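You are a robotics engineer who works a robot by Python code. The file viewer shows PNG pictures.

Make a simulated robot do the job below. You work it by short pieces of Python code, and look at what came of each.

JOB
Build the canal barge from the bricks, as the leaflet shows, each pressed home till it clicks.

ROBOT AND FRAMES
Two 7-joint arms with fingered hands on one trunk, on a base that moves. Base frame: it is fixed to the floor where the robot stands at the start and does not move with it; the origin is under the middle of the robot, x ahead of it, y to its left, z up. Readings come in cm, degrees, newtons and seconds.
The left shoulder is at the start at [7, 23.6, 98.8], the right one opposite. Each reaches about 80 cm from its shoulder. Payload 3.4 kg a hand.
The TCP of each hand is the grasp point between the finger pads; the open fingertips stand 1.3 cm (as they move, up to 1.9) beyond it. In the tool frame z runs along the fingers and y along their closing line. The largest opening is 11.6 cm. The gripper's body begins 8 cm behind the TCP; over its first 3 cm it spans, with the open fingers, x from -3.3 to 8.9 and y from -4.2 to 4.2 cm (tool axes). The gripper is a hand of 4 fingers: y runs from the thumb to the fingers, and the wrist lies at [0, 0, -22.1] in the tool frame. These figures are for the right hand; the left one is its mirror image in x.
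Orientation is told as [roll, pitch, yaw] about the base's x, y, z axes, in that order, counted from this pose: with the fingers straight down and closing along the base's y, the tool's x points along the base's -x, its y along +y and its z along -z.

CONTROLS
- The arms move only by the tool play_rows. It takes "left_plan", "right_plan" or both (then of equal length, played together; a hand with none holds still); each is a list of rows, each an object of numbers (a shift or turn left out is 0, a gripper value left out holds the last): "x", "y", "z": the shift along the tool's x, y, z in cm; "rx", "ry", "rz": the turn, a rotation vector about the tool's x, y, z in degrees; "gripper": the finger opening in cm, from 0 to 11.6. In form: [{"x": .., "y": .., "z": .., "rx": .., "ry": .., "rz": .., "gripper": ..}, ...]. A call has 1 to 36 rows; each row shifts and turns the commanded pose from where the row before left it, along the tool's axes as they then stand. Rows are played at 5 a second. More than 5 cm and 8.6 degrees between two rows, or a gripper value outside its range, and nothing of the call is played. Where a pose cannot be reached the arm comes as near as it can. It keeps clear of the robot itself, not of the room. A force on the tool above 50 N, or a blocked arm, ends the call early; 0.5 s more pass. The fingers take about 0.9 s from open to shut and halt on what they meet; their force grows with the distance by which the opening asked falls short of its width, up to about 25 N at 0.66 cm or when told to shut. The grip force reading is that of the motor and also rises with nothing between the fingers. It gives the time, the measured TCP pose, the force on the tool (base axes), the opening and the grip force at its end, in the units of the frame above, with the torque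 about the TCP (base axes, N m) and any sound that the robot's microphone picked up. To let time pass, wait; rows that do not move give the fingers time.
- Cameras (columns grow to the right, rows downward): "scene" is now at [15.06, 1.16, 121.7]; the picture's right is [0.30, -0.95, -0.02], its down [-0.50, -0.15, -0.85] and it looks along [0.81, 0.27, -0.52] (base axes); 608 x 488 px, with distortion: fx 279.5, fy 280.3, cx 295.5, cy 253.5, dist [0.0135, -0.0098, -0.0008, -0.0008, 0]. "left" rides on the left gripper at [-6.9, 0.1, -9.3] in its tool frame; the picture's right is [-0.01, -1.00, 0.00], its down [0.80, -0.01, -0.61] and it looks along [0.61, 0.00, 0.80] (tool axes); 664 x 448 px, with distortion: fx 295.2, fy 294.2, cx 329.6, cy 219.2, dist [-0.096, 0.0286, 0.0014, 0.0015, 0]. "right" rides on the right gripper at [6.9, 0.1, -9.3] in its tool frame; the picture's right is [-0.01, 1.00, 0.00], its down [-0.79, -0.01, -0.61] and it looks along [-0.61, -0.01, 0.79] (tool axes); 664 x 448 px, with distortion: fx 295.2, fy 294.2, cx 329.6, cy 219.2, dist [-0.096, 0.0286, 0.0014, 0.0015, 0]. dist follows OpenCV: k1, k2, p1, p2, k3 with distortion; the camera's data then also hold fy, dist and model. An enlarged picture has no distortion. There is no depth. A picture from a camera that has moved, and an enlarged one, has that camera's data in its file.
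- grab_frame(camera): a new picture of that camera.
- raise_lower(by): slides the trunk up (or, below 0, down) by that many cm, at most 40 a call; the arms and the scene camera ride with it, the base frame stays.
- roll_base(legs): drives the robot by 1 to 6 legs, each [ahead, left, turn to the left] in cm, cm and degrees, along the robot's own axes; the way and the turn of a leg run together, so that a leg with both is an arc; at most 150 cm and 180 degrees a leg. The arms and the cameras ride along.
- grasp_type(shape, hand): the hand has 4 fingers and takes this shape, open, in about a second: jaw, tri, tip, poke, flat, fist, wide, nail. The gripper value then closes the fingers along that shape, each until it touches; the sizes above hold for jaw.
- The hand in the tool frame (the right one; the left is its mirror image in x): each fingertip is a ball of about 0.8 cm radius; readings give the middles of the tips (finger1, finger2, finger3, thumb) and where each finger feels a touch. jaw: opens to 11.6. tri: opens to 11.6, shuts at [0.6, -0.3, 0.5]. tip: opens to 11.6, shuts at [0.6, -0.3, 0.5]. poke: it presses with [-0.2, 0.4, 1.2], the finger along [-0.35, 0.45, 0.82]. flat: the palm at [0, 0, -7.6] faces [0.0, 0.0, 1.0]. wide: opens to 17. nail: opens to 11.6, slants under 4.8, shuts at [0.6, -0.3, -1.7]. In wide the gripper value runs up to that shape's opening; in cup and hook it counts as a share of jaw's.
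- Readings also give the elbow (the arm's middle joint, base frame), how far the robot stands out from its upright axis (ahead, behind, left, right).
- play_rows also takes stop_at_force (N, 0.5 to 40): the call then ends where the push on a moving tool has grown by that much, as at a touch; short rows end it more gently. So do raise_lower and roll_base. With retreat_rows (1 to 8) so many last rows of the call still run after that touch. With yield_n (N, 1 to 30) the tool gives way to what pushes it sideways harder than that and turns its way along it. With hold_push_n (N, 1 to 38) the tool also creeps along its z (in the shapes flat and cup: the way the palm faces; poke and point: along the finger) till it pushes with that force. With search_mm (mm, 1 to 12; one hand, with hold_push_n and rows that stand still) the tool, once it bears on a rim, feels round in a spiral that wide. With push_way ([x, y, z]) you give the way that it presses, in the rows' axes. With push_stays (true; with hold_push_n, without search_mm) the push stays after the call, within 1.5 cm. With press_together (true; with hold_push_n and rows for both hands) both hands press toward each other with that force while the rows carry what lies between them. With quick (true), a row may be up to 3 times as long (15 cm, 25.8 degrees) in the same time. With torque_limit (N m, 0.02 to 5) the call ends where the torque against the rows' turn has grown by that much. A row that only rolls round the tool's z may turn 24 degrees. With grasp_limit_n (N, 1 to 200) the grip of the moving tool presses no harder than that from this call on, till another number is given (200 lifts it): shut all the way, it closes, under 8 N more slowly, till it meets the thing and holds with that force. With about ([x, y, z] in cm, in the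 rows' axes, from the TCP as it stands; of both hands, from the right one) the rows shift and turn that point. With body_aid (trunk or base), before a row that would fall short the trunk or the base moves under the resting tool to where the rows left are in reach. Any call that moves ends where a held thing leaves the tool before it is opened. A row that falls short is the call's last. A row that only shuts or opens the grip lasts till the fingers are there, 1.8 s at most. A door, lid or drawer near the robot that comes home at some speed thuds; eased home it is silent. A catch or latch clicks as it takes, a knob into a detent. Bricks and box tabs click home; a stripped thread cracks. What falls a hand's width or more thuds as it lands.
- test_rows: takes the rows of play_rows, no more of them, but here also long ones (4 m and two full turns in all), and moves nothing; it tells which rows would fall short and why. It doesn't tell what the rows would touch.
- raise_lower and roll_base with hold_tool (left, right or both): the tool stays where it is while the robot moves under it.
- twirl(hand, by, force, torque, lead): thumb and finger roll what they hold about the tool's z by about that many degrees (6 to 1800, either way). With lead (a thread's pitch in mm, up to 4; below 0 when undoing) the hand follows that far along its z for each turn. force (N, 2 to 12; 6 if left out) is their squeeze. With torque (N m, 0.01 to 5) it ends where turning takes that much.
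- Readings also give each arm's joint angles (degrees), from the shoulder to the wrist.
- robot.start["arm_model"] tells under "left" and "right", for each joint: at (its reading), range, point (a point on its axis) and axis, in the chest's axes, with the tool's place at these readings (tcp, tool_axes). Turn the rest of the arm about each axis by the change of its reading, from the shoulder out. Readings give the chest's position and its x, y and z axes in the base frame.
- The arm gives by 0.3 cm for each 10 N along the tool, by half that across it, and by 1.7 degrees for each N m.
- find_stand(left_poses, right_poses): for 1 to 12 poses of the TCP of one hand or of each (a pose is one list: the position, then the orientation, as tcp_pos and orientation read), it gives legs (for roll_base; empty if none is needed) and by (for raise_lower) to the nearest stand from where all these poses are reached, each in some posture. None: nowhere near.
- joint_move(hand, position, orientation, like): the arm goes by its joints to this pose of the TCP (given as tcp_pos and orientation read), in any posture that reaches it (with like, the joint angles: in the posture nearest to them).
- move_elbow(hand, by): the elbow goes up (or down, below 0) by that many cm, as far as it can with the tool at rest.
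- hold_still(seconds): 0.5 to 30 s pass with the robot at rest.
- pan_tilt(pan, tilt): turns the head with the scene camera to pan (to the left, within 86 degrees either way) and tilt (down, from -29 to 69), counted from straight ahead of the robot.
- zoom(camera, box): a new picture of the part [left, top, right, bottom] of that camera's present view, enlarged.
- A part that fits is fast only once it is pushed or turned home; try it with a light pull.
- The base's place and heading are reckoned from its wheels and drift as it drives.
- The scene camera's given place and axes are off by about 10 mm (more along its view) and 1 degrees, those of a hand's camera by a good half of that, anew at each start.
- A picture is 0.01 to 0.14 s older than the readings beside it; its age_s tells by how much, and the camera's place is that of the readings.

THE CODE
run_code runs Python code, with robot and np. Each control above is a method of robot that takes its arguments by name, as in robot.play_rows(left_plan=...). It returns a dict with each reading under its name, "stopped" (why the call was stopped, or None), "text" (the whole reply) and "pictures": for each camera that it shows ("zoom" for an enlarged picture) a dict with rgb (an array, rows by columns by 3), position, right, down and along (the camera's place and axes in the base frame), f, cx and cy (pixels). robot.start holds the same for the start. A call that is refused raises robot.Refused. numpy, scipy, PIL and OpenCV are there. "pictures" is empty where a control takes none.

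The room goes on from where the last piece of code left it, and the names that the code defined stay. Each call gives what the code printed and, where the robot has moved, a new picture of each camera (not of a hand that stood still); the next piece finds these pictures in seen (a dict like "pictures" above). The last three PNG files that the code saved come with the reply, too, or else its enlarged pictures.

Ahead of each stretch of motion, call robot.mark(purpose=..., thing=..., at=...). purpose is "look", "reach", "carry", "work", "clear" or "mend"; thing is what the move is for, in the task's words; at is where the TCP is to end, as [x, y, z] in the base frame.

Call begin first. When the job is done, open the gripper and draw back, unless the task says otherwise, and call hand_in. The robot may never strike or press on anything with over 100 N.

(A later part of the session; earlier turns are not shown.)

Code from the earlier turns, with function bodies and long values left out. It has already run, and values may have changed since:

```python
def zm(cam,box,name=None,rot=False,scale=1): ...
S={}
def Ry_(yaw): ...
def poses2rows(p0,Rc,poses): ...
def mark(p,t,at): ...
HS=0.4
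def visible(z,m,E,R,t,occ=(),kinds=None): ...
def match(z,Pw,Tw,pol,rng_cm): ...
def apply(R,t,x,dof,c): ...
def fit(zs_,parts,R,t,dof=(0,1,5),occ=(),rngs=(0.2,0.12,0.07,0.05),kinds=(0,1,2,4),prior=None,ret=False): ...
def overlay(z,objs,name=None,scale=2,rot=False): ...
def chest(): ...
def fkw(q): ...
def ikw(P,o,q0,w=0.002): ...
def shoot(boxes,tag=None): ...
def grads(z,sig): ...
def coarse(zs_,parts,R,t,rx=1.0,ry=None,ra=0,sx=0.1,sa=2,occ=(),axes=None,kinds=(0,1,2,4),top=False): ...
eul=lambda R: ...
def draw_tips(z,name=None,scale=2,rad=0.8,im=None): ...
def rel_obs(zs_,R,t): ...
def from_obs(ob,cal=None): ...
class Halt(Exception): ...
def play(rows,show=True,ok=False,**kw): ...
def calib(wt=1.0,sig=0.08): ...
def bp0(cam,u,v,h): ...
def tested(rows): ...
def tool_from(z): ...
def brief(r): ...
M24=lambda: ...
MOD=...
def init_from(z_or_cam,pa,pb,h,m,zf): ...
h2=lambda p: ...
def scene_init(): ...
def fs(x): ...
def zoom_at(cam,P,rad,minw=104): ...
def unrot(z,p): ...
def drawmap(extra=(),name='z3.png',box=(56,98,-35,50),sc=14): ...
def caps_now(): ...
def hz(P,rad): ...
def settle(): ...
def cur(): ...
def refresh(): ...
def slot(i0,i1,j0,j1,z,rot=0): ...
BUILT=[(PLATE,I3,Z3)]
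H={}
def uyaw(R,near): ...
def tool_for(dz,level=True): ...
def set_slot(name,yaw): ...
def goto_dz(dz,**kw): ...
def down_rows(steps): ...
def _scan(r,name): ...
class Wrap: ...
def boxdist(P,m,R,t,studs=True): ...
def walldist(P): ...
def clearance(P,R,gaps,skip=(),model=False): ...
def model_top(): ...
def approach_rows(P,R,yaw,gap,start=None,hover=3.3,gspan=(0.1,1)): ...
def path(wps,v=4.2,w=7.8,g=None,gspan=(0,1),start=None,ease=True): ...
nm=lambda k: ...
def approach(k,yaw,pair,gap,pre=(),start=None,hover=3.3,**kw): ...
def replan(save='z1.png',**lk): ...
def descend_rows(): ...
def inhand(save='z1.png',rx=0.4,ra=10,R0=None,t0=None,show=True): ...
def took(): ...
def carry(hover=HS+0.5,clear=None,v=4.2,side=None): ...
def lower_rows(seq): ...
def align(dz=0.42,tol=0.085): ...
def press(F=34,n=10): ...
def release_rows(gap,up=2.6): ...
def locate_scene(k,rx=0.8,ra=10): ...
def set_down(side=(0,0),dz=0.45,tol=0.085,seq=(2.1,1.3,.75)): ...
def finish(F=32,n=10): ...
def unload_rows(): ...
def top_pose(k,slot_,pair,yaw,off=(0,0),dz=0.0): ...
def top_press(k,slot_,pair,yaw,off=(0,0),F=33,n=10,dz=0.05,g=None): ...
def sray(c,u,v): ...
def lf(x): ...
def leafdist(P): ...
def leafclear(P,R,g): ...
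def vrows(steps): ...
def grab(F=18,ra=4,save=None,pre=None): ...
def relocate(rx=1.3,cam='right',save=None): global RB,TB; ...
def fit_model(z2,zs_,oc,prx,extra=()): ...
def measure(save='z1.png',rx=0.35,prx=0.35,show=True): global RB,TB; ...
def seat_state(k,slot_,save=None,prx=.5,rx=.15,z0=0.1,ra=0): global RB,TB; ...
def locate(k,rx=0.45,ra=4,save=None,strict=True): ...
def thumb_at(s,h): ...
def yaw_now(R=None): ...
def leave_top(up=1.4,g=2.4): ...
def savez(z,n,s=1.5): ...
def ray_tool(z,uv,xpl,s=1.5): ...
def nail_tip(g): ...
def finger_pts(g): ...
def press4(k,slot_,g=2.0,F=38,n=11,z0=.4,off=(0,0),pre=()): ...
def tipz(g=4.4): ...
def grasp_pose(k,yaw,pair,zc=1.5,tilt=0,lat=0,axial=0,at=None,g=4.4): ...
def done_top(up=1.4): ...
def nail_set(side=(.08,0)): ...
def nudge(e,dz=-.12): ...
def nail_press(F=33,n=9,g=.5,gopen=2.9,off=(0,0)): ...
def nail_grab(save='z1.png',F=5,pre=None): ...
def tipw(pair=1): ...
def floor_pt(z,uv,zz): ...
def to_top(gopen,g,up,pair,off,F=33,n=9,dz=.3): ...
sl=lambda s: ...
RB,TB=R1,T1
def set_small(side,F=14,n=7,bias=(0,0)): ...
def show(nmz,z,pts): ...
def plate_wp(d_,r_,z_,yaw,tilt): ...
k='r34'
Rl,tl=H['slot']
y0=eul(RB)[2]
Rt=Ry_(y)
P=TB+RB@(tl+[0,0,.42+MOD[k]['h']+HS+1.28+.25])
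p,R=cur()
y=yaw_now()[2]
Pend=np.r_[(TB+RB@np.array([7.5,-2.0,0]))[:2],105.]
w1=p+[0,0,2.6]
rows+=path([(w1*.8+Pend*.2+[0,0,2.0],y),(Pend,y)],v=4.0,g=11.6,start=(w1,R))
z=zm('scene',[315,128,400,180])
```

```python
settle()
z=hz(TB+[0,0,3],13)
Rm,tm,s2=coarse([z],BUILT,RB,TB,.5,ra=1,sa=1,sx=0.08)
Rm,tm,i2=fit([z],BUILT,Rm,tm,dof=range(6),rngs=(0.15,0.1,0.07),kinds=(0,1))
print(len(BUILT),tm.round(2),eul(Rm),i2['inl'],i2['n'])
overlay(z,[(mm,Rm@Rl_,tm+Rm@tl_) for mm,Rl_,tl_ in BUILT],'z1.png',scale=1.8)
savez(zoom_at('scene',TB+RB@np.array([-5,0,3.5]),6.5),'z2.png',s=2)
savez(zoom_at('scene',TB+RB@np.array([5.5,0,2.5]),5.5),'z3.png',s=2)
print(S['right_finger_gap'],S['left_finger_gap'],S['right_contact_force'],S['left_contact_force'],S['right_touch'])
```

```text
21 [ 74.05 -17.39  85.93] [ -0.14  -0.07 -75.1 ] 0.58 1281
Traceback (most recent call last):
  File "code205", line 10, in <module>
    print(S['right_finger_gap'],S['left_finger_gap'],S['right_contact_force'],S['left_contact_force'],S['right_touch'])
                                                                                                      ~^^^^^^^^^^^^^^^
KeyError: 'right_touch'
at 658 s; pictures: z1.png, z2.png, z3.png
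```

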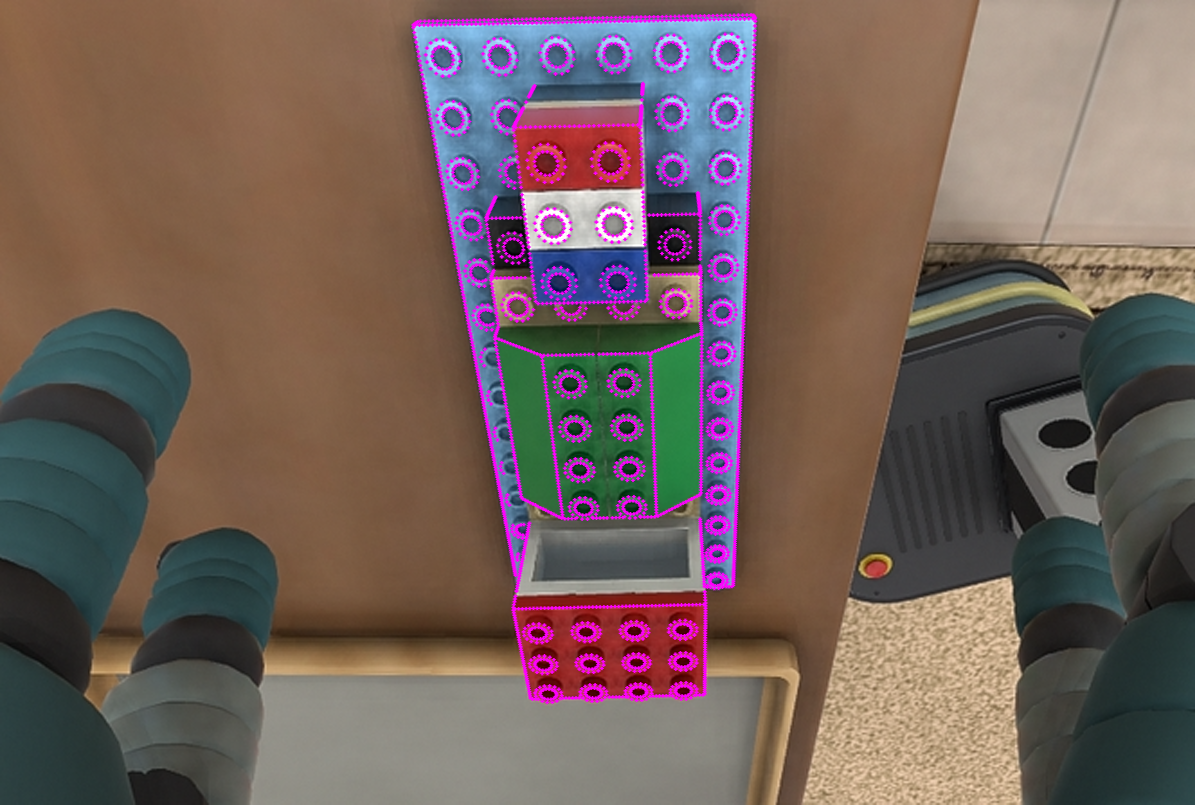

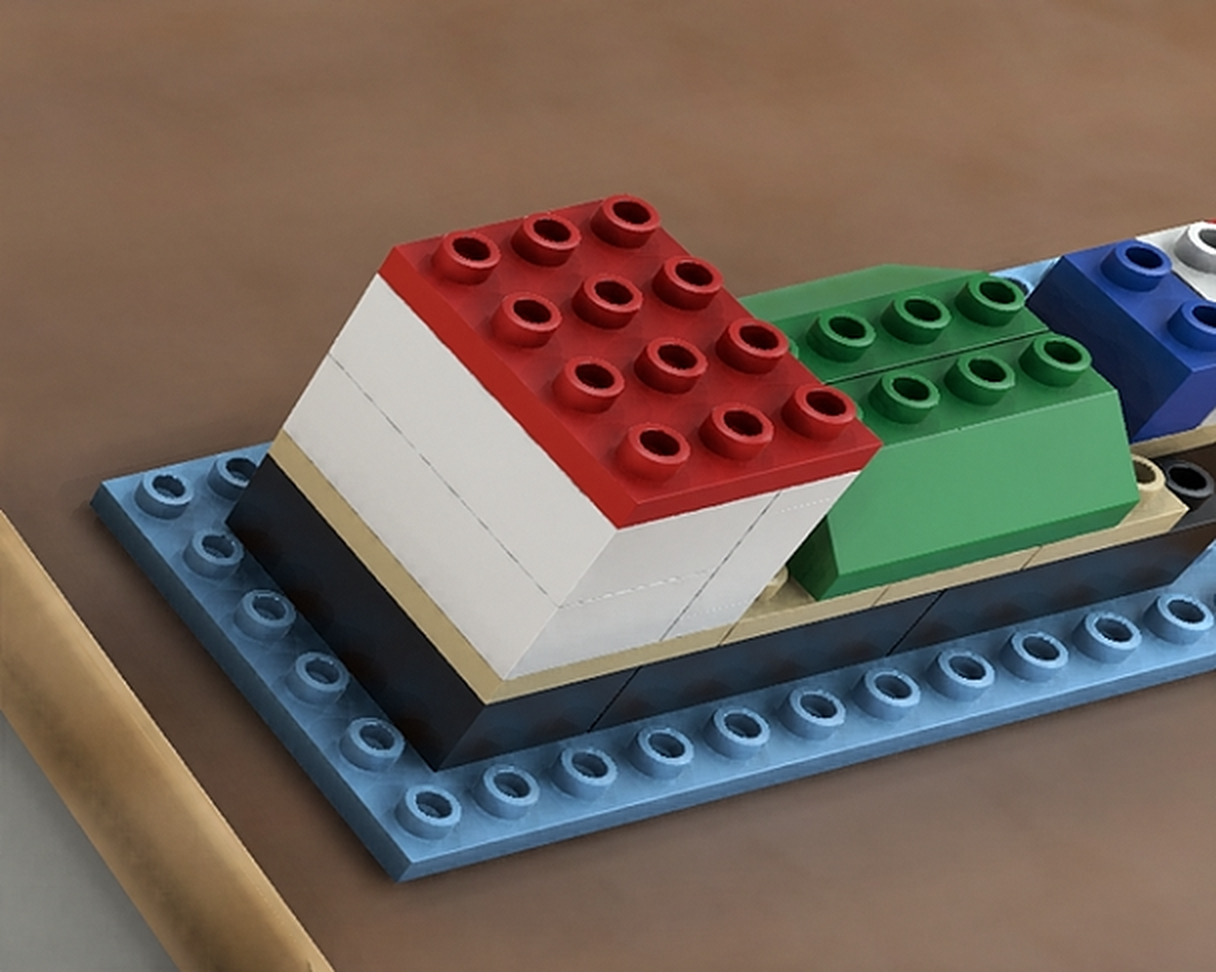

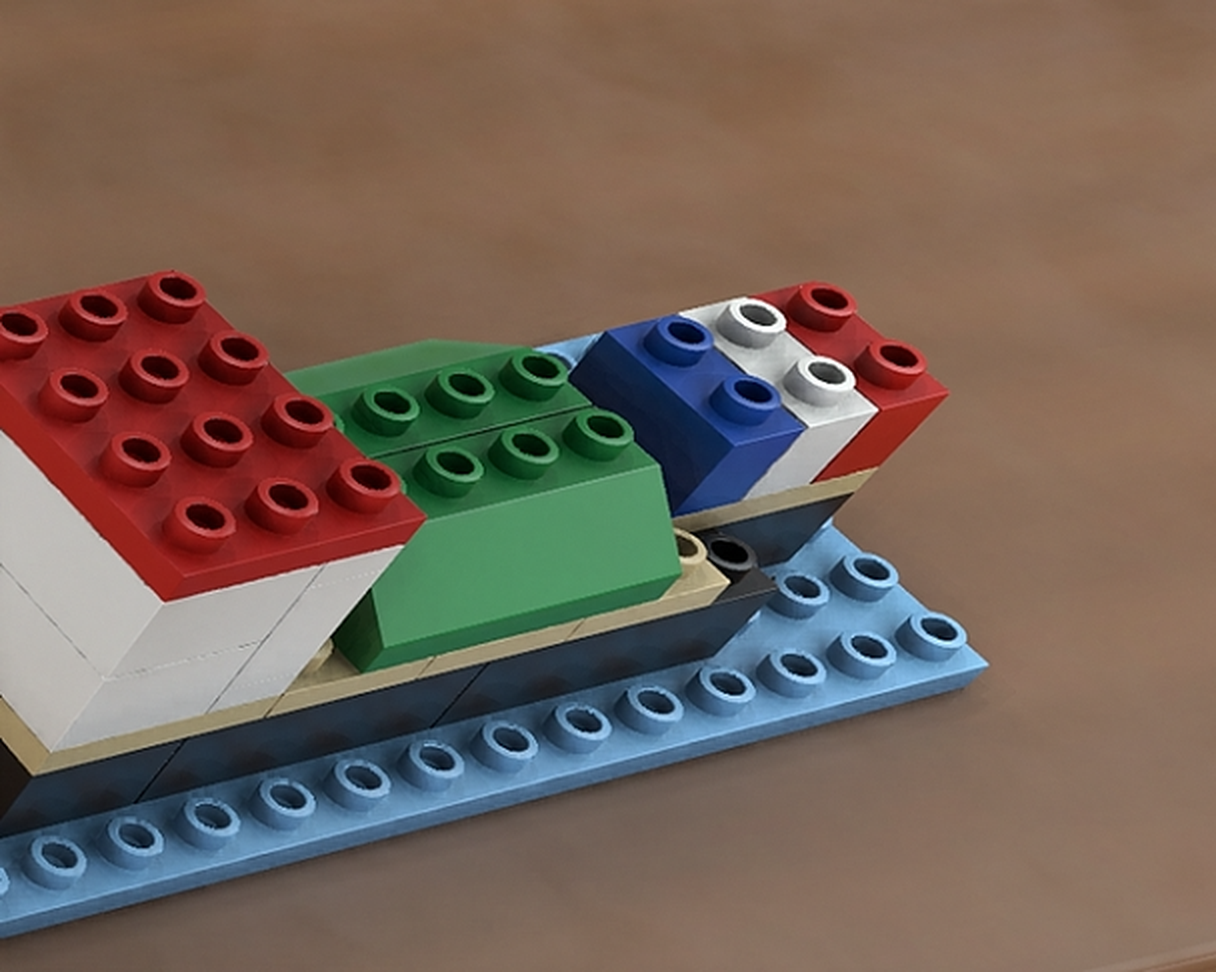

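Request:
hand_in()

```text
Handed in.
```

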